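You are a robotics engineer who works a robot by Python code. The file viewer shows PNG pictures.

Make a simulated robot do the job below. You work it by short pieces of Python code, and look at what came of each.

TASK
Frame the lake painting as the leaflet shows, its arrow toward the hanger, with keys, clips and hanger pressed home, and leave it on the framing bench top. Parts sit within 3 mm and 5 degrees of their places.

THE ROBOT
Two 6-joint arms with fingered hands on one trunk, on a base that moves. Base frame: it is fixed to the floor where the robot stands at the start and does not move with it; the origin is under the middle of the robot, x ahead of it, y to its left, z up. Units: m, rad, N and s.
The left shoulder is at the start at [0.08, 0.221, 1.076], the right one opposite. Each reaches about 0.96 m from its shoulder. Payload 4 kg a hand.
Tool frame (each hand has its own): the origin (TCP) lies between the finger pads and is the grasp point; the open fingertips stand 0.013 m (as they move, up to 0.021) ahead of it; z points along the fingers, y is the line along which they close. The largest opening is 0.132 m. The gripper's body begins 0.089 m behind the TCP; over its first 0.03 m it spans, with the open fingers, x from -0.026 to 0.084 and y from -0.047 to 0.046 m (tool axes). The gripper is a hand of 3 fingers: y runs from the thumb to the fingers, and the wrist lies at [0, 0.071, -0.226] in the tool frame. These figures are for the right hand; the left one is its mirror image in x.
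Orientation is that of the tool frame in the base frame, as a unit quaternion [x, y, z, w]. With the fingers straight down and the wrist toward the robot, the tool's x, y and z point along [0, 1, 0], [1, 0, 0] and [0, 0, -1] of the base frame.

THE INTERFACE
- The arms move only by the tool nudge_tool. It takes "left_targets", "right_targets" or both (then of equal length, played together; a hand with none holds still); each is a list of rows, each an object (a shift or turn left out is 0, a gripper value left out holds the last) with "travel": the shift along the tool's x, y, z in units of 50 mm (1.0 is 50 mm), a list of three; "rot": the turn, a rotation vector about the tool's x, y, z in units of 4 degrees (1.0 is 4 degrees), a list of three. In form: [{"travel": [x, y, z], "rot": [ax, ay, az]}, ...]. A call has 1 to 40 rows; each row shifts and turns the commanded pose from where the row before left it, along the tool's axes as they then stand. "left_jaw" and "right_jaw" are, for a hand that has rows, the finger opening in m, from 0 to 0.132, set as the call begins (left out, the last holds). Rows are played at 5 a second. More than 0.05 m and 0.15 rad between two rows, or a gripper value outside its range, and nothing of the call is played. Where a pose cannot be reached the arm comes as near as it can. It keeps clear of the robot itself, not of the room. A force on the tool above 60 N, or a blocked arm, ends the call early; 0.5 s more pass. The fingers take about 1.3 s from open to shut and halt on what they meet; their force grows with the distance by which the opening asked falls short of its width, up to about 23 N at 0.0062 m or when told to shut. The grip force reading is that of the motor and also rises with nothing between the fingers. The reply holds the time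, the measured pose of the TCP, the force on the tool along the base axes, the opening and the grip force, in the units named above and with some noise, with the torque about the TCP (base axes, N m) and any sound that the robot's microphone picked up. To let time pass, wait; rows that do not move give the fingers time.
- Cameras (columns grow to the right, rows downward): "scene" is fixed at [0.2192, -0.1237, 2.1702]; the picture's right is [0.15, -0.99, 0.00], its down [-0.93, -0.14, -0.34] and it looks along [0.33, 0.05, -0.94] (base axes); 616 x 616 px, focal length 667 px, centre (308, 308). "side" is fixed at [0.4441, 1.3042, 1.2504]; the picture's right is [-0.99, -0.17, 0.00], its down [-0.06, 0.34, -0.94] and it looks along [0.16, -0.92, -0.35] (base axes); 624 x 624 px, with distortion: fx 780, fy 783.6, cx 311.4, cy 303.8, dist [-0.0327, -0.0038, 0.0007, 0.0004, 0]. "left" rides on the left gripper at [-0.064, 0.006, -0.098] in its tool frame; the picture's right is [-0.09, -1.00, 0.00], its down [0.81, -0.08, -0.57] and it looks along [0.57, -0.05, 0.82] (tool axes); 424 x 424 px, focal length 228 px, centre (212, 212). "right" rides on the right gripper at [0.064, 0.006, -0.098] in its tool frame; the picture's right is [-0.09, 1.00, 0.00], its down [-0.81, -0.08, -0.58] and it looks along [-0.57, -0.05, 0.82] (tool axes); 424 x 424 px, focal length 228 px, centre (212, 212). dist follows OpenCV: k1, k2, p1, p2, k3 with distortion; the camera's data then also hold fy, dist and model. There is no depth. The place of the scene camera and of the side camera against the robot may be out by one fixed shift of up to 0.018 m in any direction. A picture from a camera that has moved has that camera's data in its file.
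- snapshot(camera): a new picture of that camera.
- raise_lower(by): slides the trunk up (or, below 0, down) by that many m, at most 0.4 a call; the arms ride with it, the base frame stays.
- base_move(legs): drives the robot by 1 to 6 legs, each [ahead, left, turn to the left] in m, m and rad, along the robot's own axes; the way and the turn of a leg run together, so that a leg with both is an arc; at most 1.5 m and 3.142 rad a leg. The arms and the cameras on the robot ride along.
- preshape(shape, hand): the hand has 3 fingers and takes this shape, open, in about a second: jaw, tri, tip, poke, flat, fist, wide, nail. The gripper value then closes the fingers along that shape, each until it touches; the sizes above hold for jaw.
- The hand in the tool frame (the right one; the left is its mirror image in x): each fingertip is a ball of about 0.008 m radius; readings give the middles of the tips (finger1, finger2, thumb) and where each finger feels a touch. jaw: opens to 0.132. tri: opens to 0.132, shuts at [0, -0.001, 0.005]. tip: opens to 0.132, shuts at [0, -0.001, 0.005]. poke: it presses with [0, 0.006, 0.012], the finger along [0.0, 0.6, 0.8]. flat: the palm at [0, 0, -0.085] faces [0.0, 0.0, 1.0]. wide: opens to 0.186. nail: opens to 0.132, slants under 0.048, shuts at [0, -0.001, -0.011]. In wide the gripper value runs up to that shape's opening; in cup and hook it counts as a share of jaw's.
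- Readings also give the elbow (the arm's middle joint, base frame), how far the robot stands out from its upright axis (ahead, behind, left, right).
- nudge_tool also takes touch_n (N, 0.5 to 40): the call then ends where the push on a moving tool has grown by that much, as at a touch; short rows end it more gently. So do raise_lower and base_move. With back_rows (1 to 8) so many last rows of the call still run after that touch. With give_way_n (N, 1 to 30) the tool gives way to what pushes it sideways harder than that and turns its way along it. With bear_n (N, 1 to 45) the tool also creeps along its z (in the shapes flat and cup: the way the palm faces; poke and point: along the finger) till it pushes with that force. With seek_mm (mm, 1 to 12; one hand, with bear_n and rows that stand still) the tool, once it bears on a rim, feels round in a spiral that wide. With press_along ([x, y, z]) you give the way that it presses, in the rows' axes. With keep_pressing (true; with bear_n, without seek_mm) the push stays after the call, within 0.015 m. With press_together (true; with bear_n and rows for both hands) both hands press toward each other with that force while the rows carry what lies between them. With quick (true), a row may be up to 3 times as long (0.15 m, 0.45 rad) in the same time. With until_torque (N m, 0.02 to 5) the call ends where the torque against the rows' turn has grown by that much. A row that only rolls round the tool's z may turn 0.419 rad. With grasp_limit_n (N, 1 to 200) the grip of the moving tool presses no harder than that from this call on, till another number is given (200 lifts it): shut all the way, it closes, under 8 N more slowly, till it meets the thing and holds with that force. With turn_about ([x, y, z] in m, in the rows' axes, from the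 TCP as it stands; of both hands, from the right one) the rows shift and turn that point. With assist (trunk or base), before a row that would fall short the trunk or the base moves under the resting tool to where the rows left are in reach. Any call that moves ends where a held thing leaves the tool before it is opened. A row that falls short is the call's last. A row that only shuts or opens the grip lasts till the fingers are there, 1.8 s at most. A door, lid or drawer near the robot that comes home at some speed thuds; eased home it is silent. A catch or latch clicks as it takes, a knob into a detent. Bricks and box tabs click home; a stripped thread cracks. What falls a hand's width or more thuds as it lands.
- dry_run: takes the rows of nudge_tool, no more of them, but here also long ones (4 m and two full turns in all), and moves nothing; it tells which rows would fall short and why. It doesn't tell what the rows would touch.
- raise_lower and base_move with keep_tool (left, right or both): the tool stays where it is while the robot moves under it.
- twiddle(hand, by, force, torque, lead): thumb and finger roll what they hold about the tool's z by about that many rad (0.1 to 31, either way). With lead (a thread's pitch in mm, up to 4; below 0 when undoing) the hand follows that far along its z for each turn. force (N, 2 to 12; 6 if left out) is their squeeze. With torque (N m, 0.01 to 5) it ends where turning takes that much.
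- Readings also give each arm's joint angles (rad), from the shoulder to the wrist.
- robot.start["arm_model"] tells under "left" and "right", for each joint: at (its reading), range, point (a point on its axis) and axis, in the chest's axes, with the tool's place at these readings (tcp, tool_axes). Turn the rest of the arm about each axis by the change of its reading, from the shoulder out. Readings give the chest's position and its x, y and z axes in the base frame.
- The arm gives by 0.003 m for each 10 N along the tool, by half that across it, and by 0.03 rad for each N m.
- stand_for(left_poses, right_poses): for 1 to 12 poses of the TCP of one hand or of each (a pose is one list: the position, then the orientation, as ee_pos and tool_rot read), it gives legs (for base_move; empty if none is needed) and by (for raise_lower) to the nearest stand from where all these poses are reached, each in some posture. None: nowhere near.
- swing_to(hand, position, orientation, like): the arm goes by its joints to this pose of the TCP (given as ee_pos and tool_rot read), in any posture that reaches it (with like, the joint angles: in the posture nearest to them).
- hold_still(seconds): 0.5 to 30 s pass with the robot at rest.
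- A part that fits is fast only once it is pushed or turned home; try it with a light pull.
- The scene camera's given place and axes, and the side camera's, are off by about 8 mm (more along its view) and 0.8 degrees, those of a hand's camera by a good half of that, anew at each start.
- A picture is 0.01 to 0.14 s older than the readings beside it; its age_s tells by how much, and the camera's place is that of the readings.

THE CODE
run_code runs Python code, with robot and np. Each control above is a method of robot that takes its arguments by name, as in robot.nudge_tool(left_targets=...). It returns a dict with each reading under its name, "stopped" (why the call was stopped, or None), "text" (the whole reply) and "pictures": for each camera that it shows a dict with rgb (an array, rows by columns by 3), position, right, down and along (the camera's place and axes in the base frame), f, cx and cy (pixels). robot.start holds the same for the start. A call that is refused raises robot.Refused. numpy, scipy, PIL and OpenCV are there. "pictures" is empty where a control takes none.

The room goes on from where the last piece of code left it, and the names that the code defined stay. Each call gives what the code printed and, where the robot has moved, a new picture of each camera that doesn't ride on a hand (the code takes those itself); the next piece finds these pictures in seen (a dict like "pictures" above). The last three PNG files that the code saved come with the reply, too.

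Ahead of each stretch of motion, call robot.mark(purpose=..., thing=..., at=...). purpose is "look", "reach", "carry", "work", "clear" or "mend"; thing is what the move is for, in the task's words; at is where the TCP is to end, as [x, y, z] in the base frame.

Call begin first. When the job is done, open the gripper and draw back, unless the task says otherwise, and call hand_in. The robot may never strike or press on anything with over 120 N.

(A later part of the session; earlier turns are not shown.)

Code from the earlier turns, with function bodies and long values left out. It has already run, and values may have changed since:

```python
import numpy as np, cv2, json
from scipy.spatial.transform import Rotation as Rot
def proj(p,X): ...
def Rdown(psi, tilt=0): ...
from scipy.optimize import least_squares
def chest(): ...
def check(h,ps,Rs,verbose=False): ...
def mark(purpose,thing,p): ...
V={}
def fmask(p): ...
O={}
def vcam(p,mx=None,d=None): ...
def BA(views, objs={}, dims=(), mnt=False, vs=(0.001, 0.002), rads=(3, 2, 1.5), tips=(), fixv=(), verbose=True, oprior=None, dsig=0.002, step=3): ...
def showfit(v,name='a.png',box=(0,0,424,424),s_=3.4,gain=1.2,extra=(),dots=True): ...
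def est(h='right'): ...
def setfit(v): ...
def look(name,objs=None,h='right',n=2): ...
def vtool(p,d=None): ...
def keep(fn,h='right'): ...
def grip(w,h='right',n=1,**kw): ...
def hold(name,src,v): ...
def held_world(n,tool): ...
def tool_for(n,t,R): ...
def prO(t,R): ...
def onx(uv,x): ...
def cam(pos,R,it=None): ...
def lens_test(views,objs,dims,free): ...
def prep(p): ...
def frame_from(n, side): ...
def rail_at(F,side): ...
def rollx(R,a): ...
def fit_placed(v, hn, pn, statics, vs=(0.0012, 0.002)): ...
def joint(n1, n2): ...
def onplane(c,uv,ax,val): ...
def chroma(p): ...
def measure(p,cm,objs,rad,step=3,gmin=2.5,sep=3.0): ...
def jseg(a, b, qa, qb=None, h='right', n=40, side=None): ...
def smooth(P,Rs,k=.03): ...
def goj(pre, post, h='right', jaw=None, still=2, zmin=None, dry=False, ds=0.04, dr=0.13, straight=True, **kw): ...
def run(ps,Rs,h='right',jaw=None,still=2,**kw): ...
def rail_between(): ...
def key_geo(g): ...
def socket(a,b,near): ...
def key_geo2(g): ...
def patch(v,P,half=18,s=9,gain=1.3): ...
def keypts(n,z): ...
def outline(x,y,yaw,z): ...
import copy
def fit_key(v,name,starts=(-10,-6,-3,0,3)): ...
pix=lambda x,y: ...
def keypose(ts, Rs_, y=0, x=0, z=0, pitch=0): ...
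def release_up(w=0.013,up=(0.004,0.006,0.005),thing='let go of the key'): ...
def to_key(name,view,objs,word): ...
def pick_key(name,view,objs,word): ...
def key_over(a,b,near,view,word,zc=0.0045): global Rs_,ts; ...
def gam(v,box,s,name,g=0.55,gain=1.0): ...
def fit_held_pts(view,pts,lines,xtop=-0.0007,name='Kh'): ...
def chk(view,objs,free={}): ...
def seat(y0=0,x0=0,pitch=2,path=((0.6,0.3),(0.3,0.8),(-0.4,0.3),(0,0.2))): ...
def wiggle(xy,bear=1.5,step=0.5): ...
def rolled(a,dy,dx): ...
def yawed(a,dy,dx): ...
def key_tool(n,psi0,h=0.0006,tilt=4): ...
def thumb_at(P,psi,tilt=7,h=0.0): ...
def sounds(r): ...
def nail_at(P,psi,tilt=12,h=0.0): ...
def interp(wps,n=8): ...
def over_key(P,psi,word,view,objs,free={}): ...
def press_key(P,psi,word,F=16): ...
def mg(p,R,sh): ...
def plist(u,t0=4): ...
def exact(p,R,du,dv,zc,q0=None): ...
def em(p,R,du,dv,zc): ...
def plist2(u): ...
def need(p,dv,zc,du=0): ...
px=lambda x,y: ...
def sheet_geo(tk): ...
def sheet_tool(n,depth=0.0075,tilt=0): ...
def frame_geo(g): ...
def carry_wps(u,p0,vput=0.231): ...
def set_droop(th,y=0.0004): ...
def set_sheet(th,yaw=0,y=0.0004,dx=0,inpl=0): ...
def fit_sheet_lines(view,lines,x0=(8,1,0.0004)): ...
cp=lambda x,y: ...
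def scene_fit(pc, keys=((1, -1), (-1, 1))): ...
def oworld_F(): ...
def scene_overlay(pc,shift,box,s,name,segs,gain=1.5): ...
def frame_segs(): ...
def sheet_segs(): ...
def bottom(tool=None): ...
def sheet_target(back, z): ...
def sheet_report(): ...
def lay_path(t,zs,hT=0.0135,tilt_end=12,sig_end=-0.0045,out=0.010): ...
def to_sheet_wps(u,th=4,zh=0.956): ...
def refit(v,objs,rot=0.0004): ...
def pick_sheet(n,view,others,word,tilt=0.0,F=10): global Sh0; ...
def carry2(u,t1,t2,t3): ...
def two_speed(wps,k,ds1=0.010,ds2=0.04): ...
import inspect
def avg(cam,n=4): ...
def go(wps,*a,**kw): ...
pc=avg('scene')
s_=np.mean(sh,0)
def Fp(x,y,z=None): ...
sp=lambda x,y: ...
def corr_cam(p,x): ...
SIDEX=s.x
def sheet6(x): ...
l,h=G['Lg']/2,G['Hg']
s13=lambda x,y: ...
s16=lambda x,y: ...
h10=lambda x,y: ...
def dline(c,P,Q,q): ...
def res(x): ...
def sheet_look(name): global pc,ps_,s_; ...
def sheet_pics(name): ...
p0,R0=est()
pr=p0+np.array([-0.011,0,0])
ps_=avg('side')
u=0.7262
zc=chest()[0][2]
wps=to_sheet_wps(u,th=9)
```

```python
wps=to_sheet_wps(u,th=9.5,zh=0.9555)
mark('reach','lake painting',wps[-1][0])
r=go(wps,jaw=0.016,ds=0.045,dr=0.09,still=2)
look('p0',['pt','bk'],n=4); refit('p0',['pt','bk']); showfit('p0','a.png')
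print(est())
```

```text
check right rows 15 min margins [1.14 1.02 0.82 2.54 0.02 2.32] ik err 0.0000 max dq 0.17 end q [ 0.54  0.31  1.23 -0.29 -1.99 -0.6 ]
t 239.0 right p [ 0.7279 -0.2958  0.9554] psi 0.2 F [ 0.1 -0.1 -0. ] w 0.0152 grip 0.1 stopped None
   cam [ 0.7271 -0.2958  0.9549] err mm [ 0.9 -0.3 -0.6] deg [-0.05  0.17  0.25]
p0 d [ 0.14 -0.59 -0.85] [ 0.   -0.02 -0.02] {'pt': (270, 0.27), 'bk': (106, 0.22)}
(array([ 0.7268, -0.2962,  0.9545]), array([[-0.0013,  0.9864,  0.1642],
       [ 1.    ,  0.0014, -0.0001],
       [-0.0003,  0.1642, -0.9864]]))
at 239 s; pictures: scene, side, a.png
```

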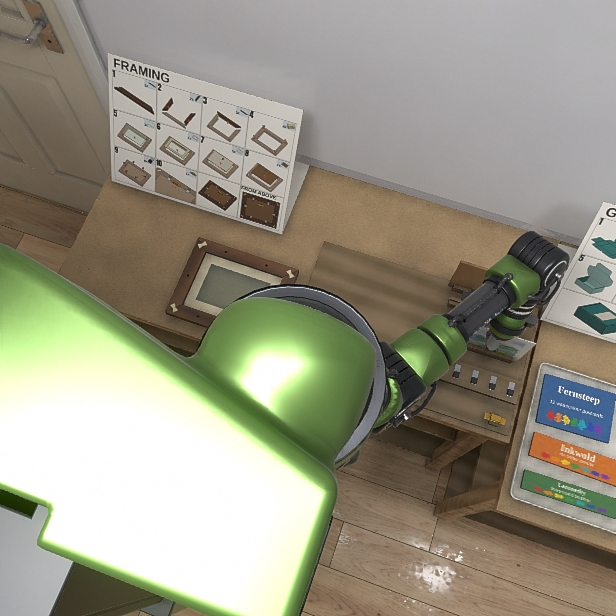

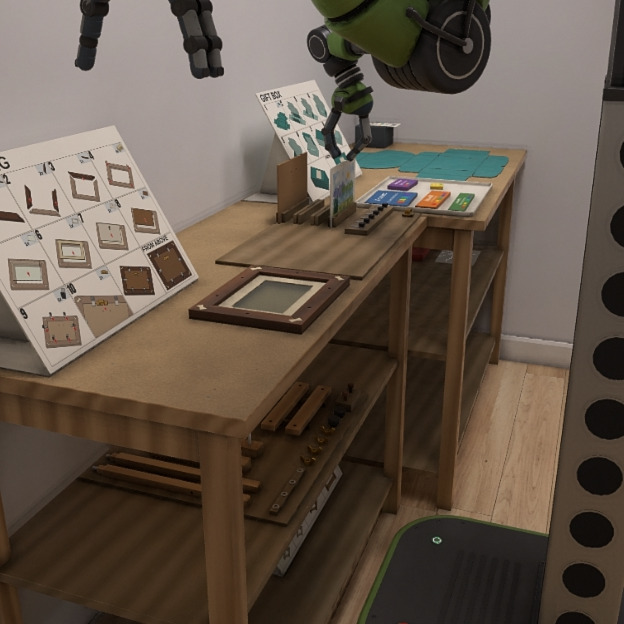

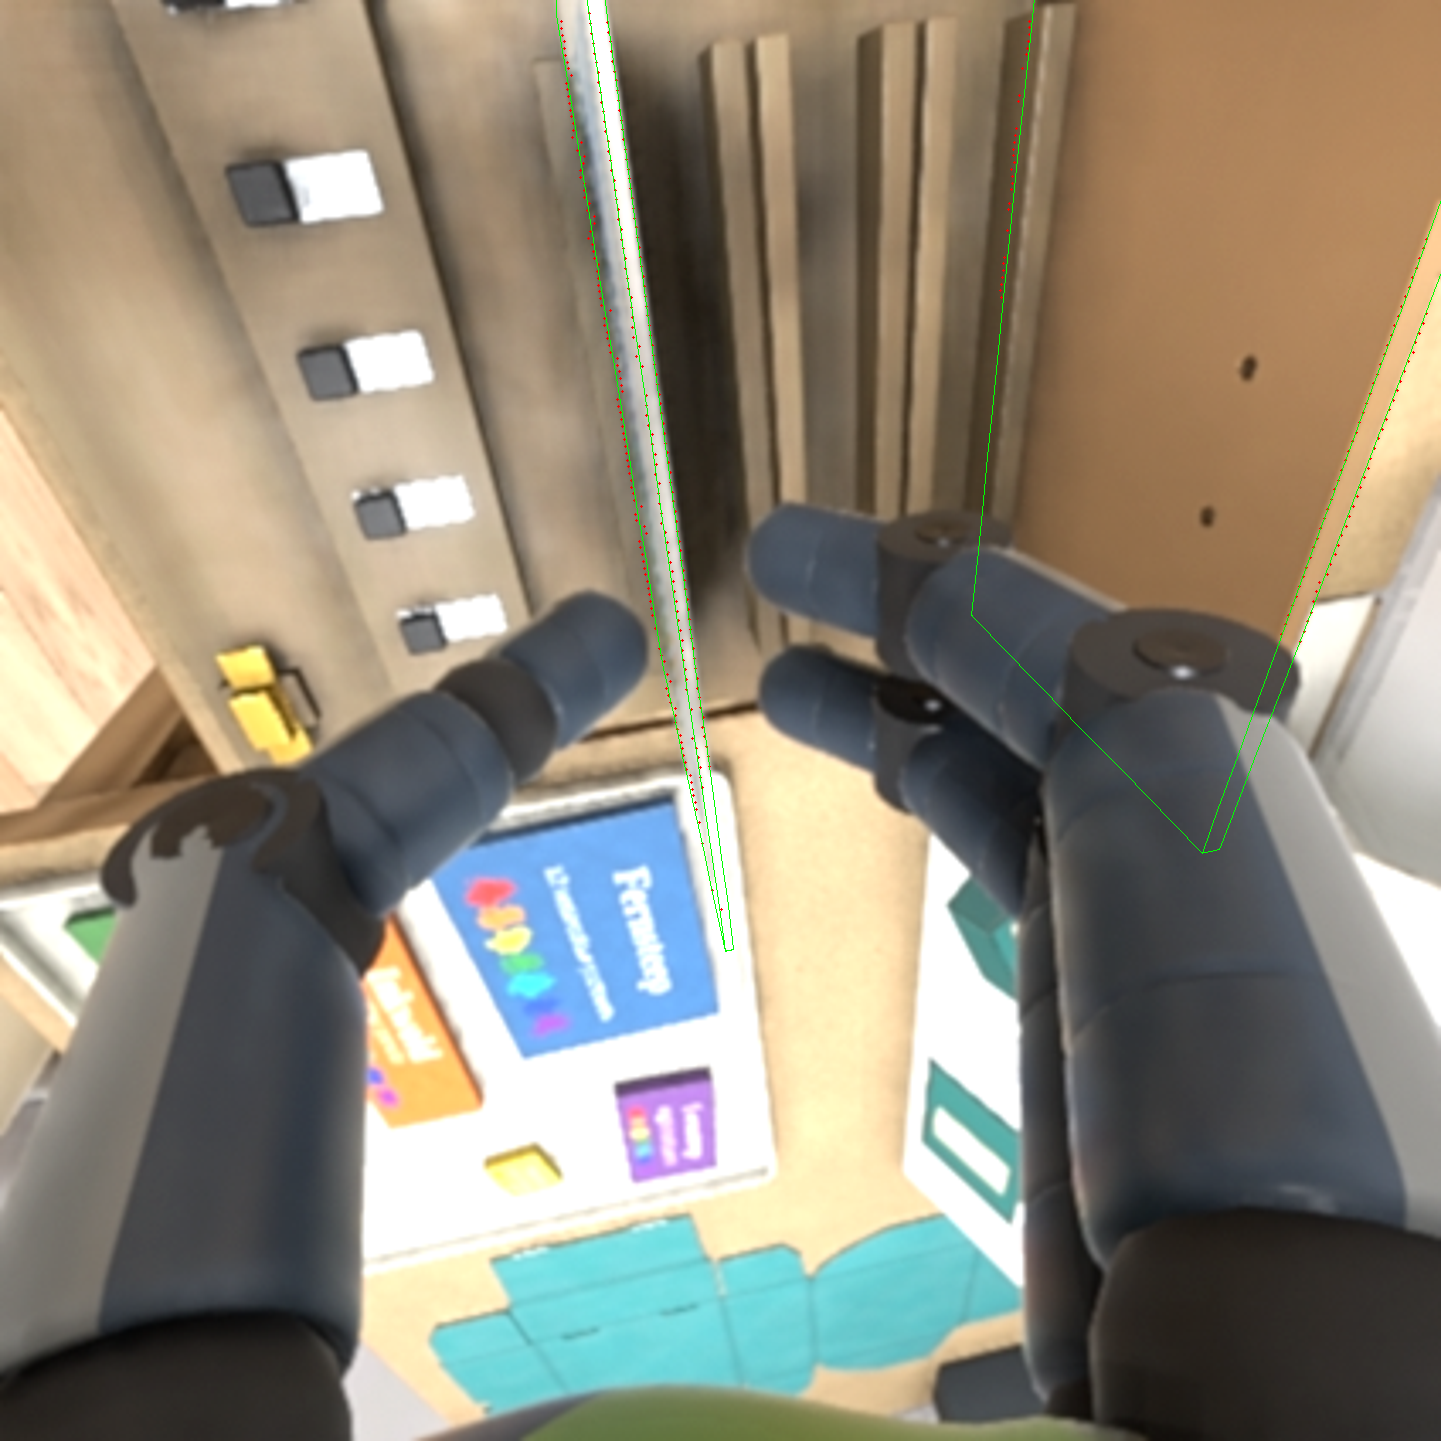

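```python
pick_sheet('pt','p1',['bk'],'lake painting',tilt=2.0,F=10)
gam('p1',(180,250,250,320),14,'b.png',2.5,1.0)
t_,R_=held_world('Sh',vtool(V['p1'])); print(proj(vcam(V['p1']),t_+R_@np.array([-l,0,0])))
```

```text
check right rows 5 min margins [1.33 1.46 0.96 2.53 0.02 2.4 ] ik err 0.0000 max dq 0.07 end q [ 0.51  0.41  0.99 -0.33 -1.98 -0.55]
t 240.5 right p [ 0.7276 -0.2942  0.9342] psi -0.3 F [ 0.4 -0.4  0.1] w 0.0152 grip 0.2 stopped None
   cam [ 0.7266 -0.294   0.9341] err mm [ 0.4  1.5 -0.4] deg [ 0.06  0.27 -0.11]
t 241.8 right p [ 0.7277 -0.2941  0.9339] psi -0.3 F [-0.   0.   0.2] w 0.0 grip 10.0 stopped None
    {'right_touch': [[0.0106, 0.0014, 0.0048], [-0.0126, 0.0025, 0.0051], [-0.0008, -0.0001, 0.0043]]}
   tips [[0.0125, 0.0063, 0.0054], [-0.0125, 0.0071, 0.0058], [0.0005, -0.0067, 0.0042]]
p1 d [ 1.62 -0.   -2.54] [ 0.01 -0.   -0.01] {'bk': (55, 0.2)}
[ 0.7283 -0.2945  0.9316]
[-0.96 -1.94 -5.49] [ 1.82 -0.06 -0.11]
[217.8931 307.0363]
at 242 s; pictures: scene, side, a.png, b.png
```

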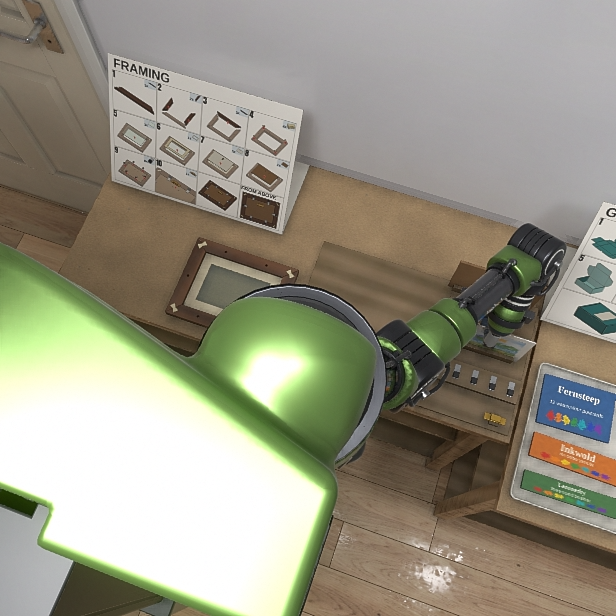

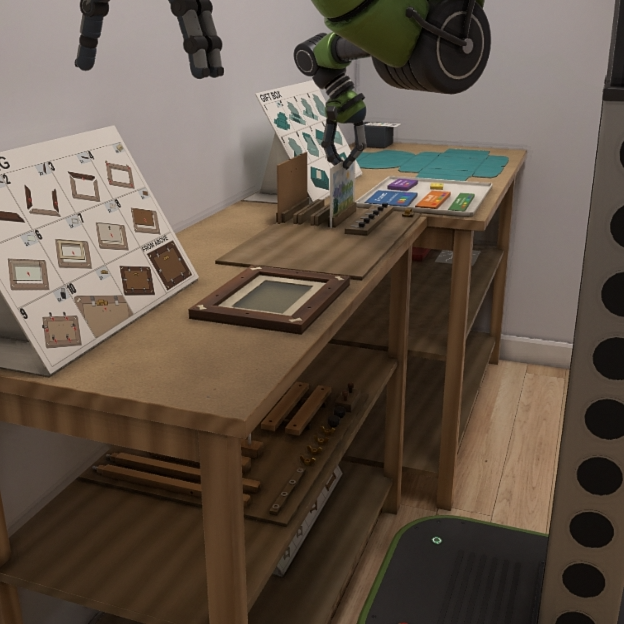

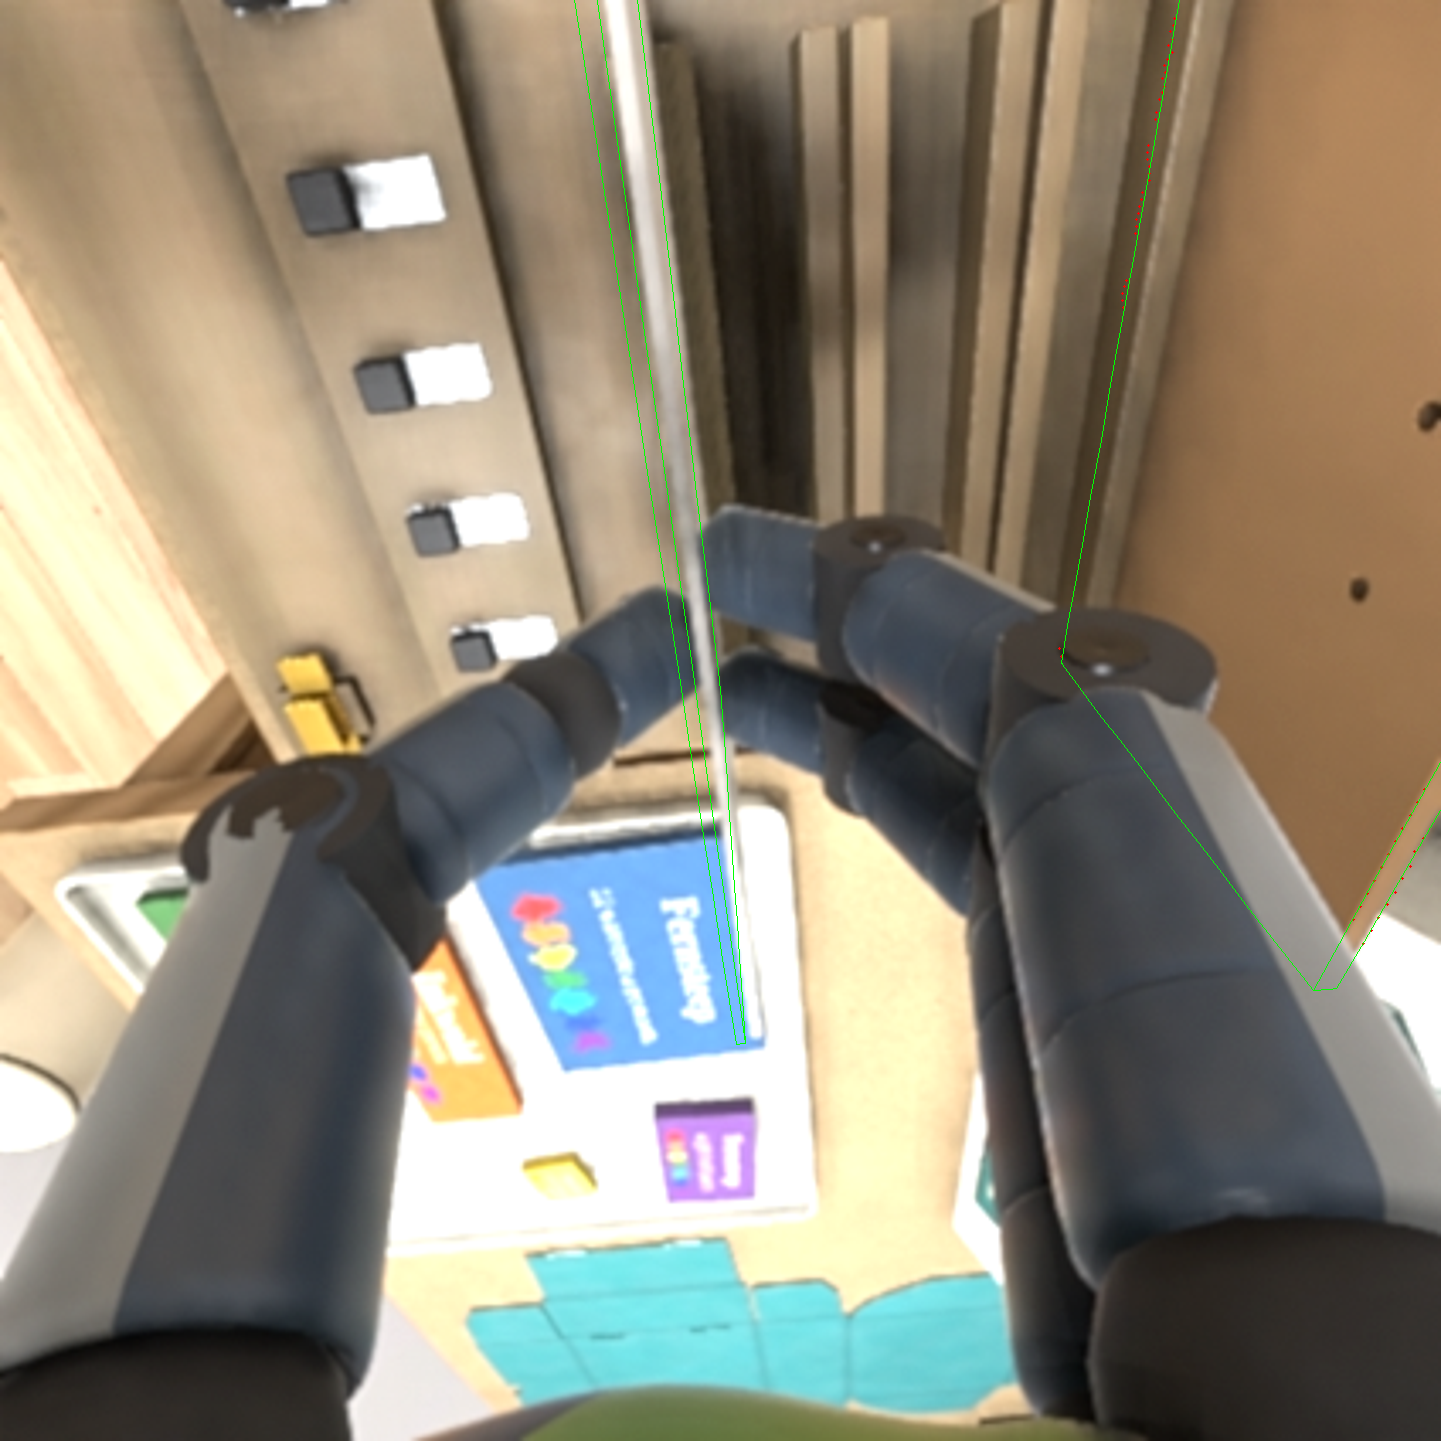

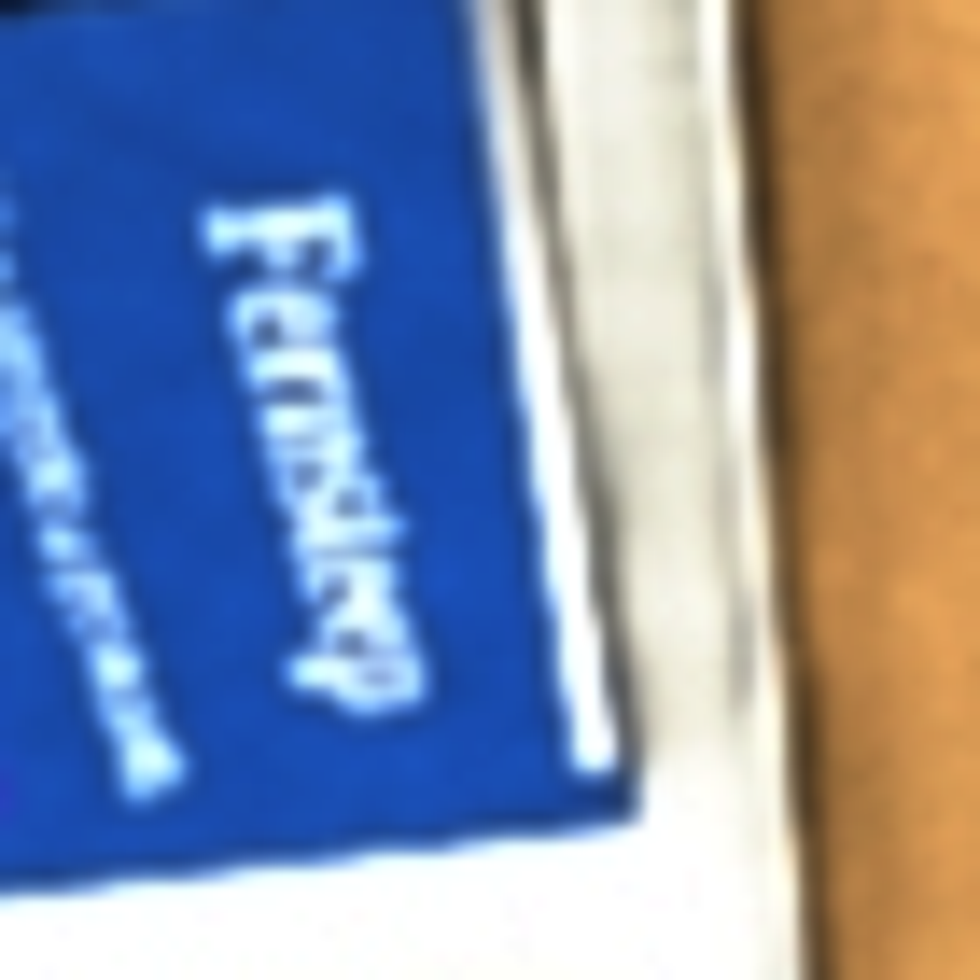

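```python
V['p1']['d']=np.zeros(6); setfit('p1'); print(est()[0])
hold('Sh','pt','p1'); Sh0=copy.deepcopy(O['Sh']); print(np.round(O['Sh']['x'][:3]*1000,2),np.round(np.degrees(Rot.from_matrix(O['Sh']['R0']).as_rotvec()),2))
t_,R_=held_world('Sh',vtool(V['p1'])); print(proj(vcam(V['p1']),t_+R_@np.array([-l,0,0])))
wps=carry2(u,13,19,23)
ps,Rs=two_speed(wps,2)
print(len(ps)); check('right',ps,Rs)
print([np.round(w[0],4) for w in wps])
```

```text
[ 0.7267 -0.2945  0.9341]
[-0.97 -0.39 -2.9 ] [ 1.81 -0.06 -0.1 ]
[219.9158 303.5859]
21
check right rows 20 min margins [1.11 1.01 0.78 2.53 0.01 2.23] ik err 0.0000 max dq 0.12 end q [-0.76  0.06  1.52  0.12 -1.7   0.77]
[array([ 0.7262, -0.2945,  0.95  ]), array([ 0.7257, -0.2945,  0.9635]), array([ 0.7222, -0.25  ,  0.966 ]), array([ 0.7182, -0.19  ,  0.966 ]), array([ 0.7142, -0.09  ,  0.964 ]), array([0.69 , 0.15 , 0.955]), array([0.682 , 0.2333, 0.946 ])]
at 242 s; pictures: none, as the robot has not moved
```

```python
mark('carry','lake painting',wps[-1][0])
r=run(ps,Rs,still=2)
sheet6([6,1,0,0,0,0])
sheet_look('p2'); sheet_pics('p2'); showfit('p2','a.png')
t_,R_=held_world('Sh',vtool(V['p2'])); print(proj(vcam(V['p2']),t_+R_@np.array([-l,0,0])))
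```

```text
t 247.0 right p [0.6814 0.2325 0.9482] psi 0.1 F [-0.1  0.4 -0.2] w 0.0 grip 9.7 stopped None
    {'right_touch': [[0.0107, 0.0015, 0.004], [-0.0126, 0.002, 0.0033], [-0.0009, -0.0003, 0.0039]]}
   cam [0.6803 0.2333 0.9466] err mm [-1.7  0.   0.6] deg [ 0.2  -0.03 -0.09]
p2 d [-0.54  0.57  0.23] [-0.01  0.01  0.01] {'F': (395, 0.51)}
BL to far wall 10.5 side gap 0.6 above rail top 13.9
BR to far wall 12.2 side gap 2.2 above rail top 12.7
lean from upright 22.2
[219.2856 303.7572]
at 247 s; pictures: scene, side, b.png, a.png
```

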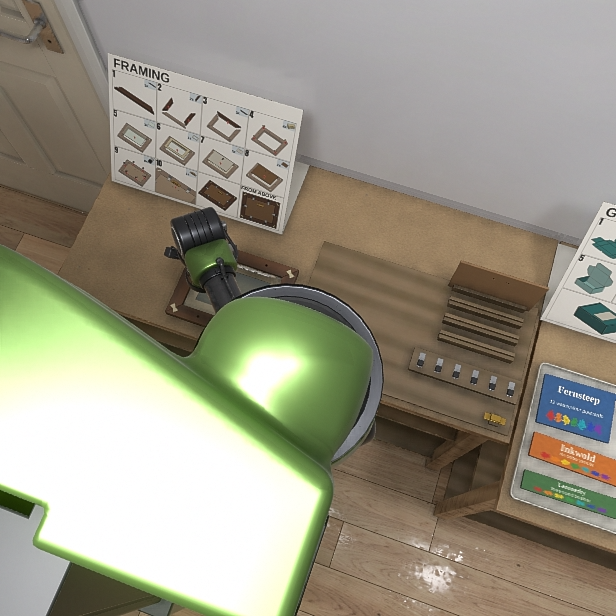

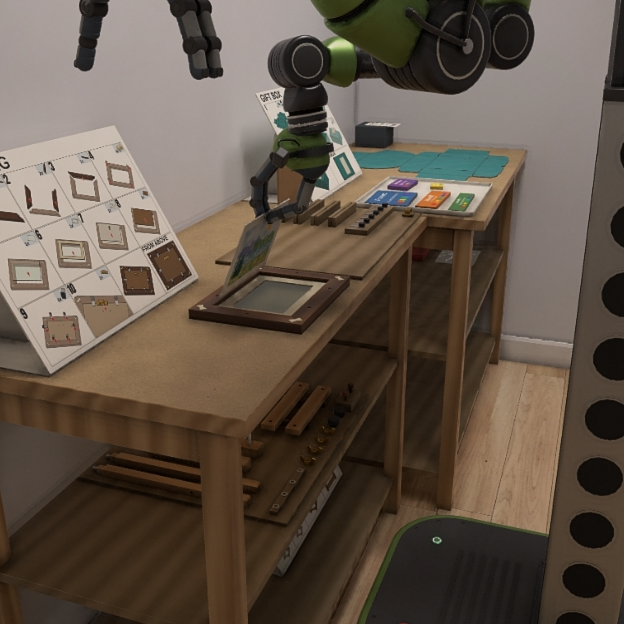

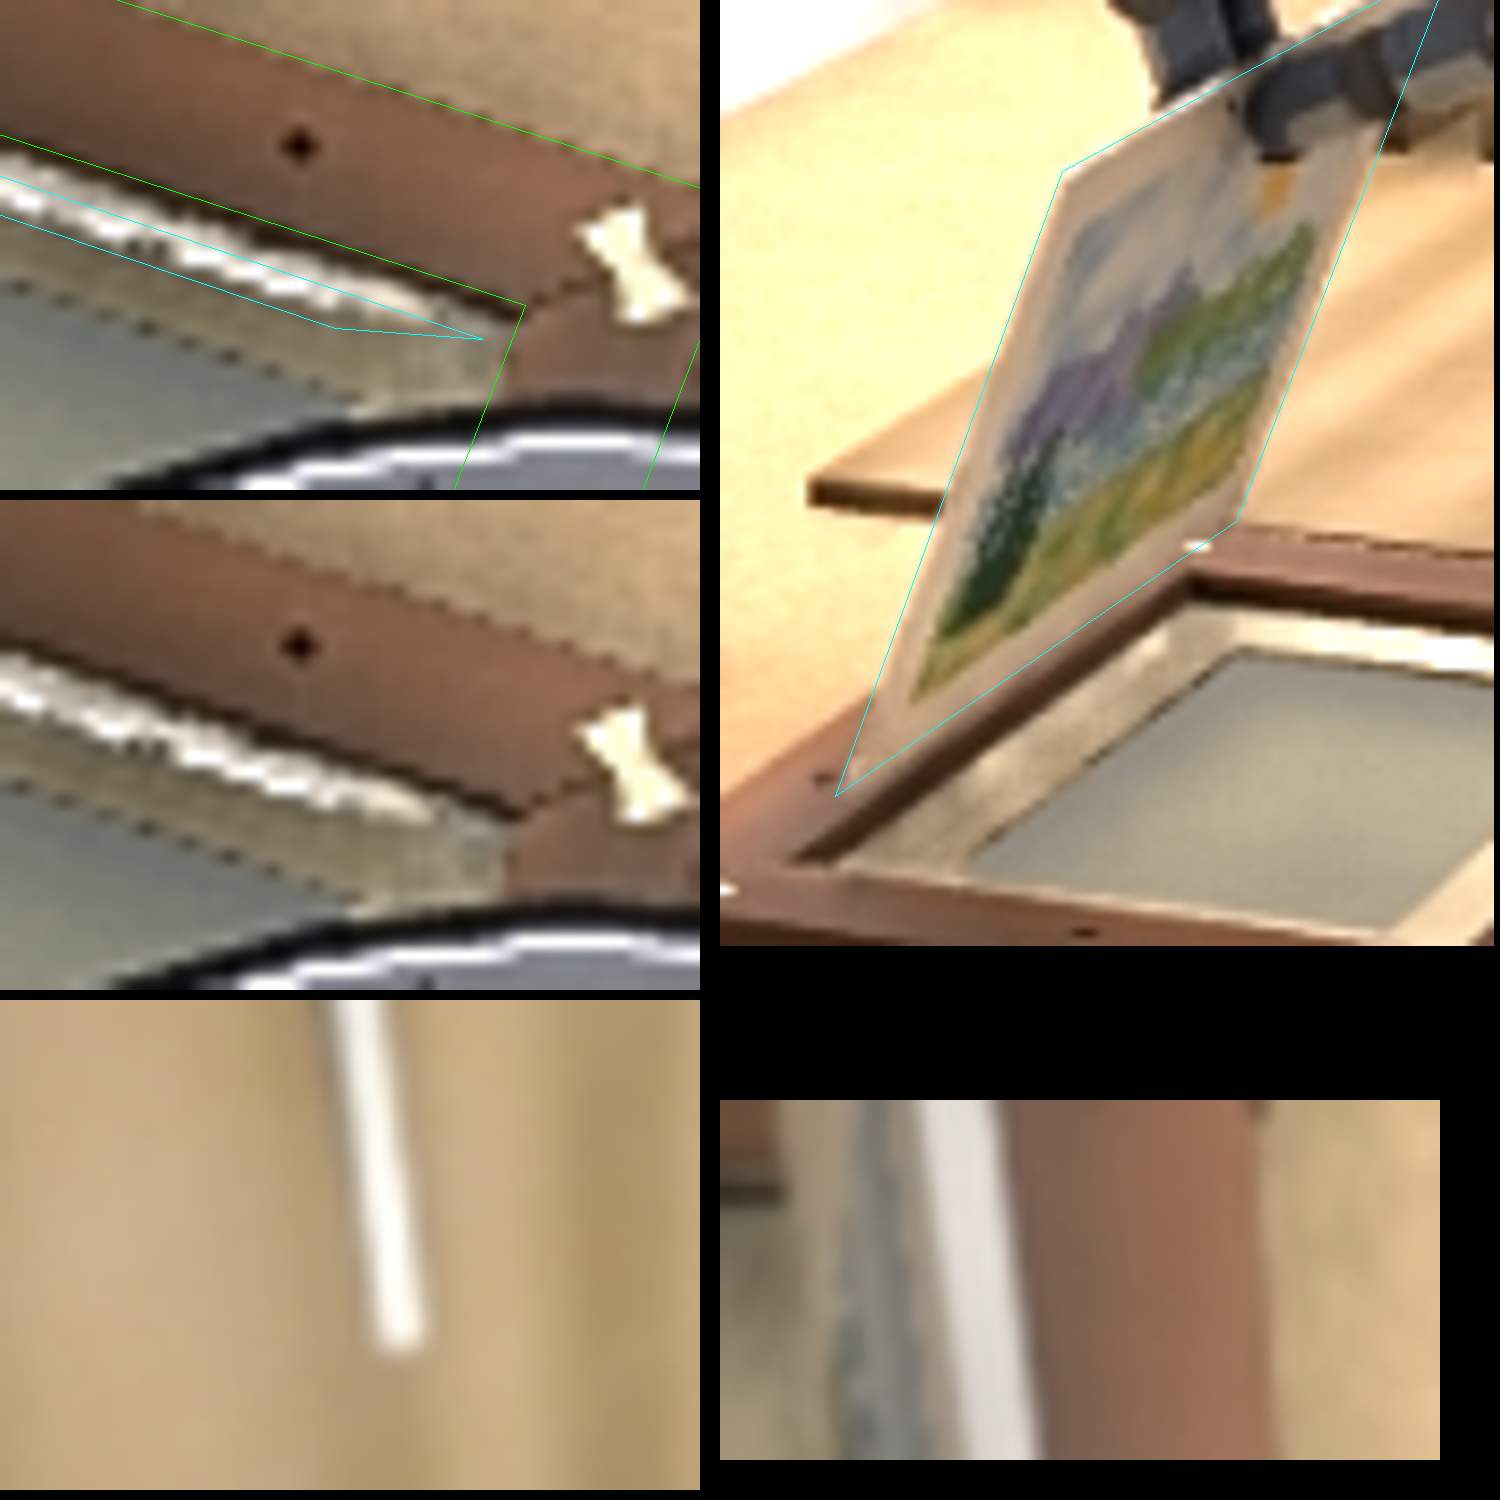

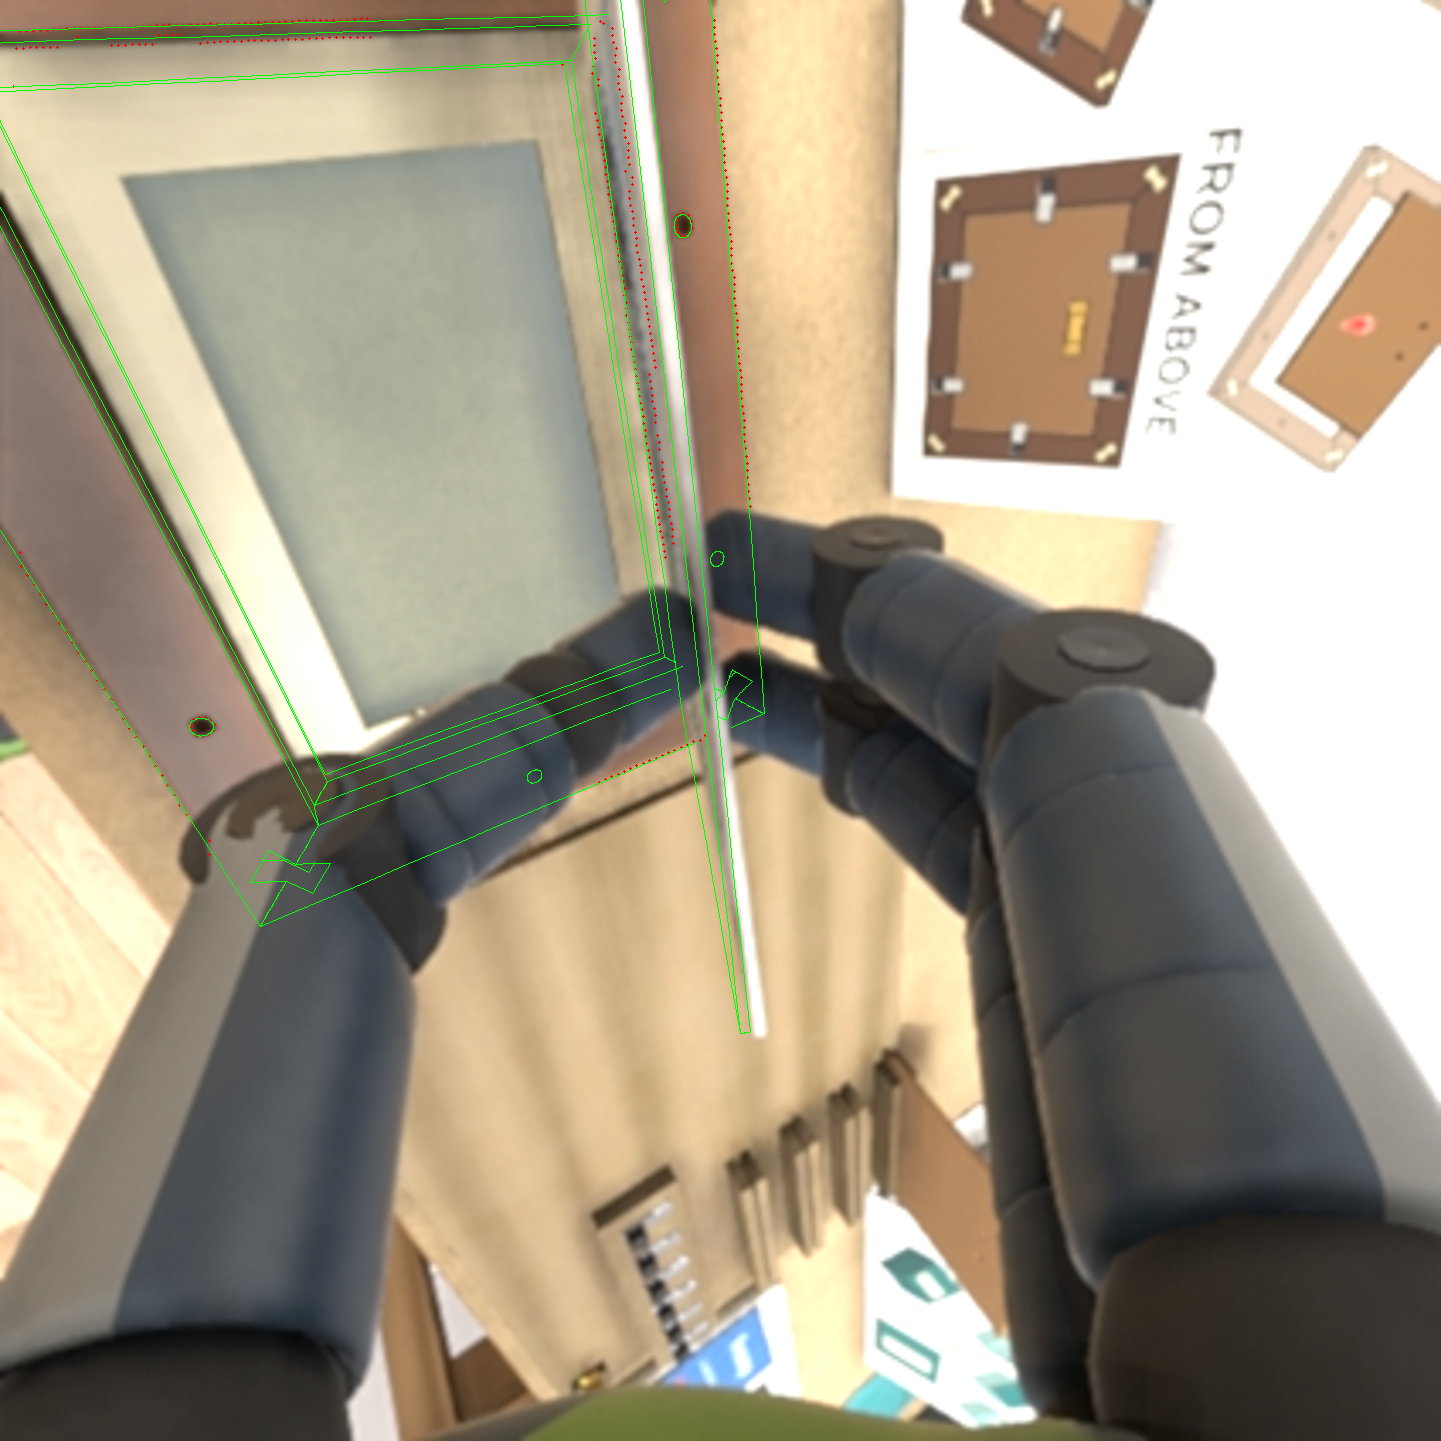

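```python
h12=lambda x,y:np.array([165+(x-720)/12-0.5,(y-1100)/12-0.5]); h14=lambda x,y:np.array([195+x/14-0.5,280+(y-1000)/14-0.5])
sd=lambda x,y:np.array([205+(x-720)/8.6-0.5,205+y/8.6-0.5]); sn=lambda x,y:np.array([245+x/14-0.5,255+(y%500)/14-0.5])
def fit_sheet(view,tip,te=(),be=(),side=(),scene=(),t=0.002,sig=(1.0,1.0,0.4),x0=(5,0,0,0,0,0)):
    c=vcam(V[view]); tool=vtool(V[view]); sc=corr_cam(ps_,SIDEX)
    def res(x):
        sheet6(x); t_,R=held_world('Sh',tool); W=lambda *p:t_+R@np.array(p); o=[]
        o+=list((tip-proj(c,W(-l,0,0)))/0.4)
        for q in te: o.append(dline(c,W(0.06,t/2,0),W(-l,t/2,0),q)/0.5)
        for q in be: o.append(dline(c,W(0.06,-t/2,h),W(-l,-t/2,h),q)/0.7)
        for P,q in side: o+=list((q-proj(sc,W(*P)))/0.7)
        for P,q in scene: o+=list((q-s_-proj(pc,W(*P)))/0.6)
        o+=[x[3]/sig[0],x[5]/sig[1],x[2]/sig[2]]
        return np.array(o)
    s=least_squares(res,x0); sheet6(s.x); print('droop,yaw,inpl,dx,y,dz',np.round(s.x,2)); print(np.round(s.fun,1)); return s.x
xs=fit_sheet('p2',h14(402,1355),te=[h12(995,1102),h12(1043,1458)],be=[h12(778,1130),h12(822,1458)],side=[((l,0,0),sd(1064,180)),((l,0,h),sd(838,795)),((-l,0,h),sd(1235,520))],sig=(1,1,0.25))
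V['p2']['objs']=['F','Sh']; V['p2']['d']=np.zeros(6)
BA(['t7','t8','p2'],{'F':[0,1,5]},vs=(0.001,0.0004),step=2,rads=(3,2,1.5)); setfit('p2'); print(O['F']['x'])
print(scene_fit(pc,keys=((1,-1),(-1,1))),s_)
sheet_report(); sheet_pics('p2'); showfit('p2','a.png')
```

```text
droop,yaw,inpl,dx,y,dz [ 6.61 -0.08 -0.2  -0.34  0.82 -0.49]
[ 0.3  0.8 -0.4  0.4  0.1 -0.7 -0.6  1.3 -1.7 -0.7  0.1  1.1 -0.3 -0.5 -0.8]
F [674.85 232.59   0.  ] [ 0.    0.   -0.11] +- [0.58 0.58 0.43]
t7 d [-0.31 -0.87 -0.27] [-0.03 -0.01 -0.01] {'F': (645, 0.3)}
t8 d [0.52 0.11 0.07] [-0.04 -0.    0.01] {'F': (606, 0.28)}
p2 d [-0.21  0.76 -0.5 ] [-0.01  0.    0.01] {'F': (226, 0.19), 'Sh': (229, 0.68)}
[ 0.6749  0.2326  0.      0.      0.     -0.002 ]
key 1 -1 [289.77 273.34] shift [-3.62 -3.53]
key -1 1 [173.53 307.25] shift [-4.   -4.77]
[array([-3.6248, -3.5251]), array([-4.0019, -4.7735])] [-3.9435 -4.3445]
BL to far wall 12.6 side gap 1.7 above rail top 12.6
BR to far wall 12.0 side gap 1.1 above rail top 13.4
lean from upright 21.6
at 247 s; pictures: b.png, a.png
```

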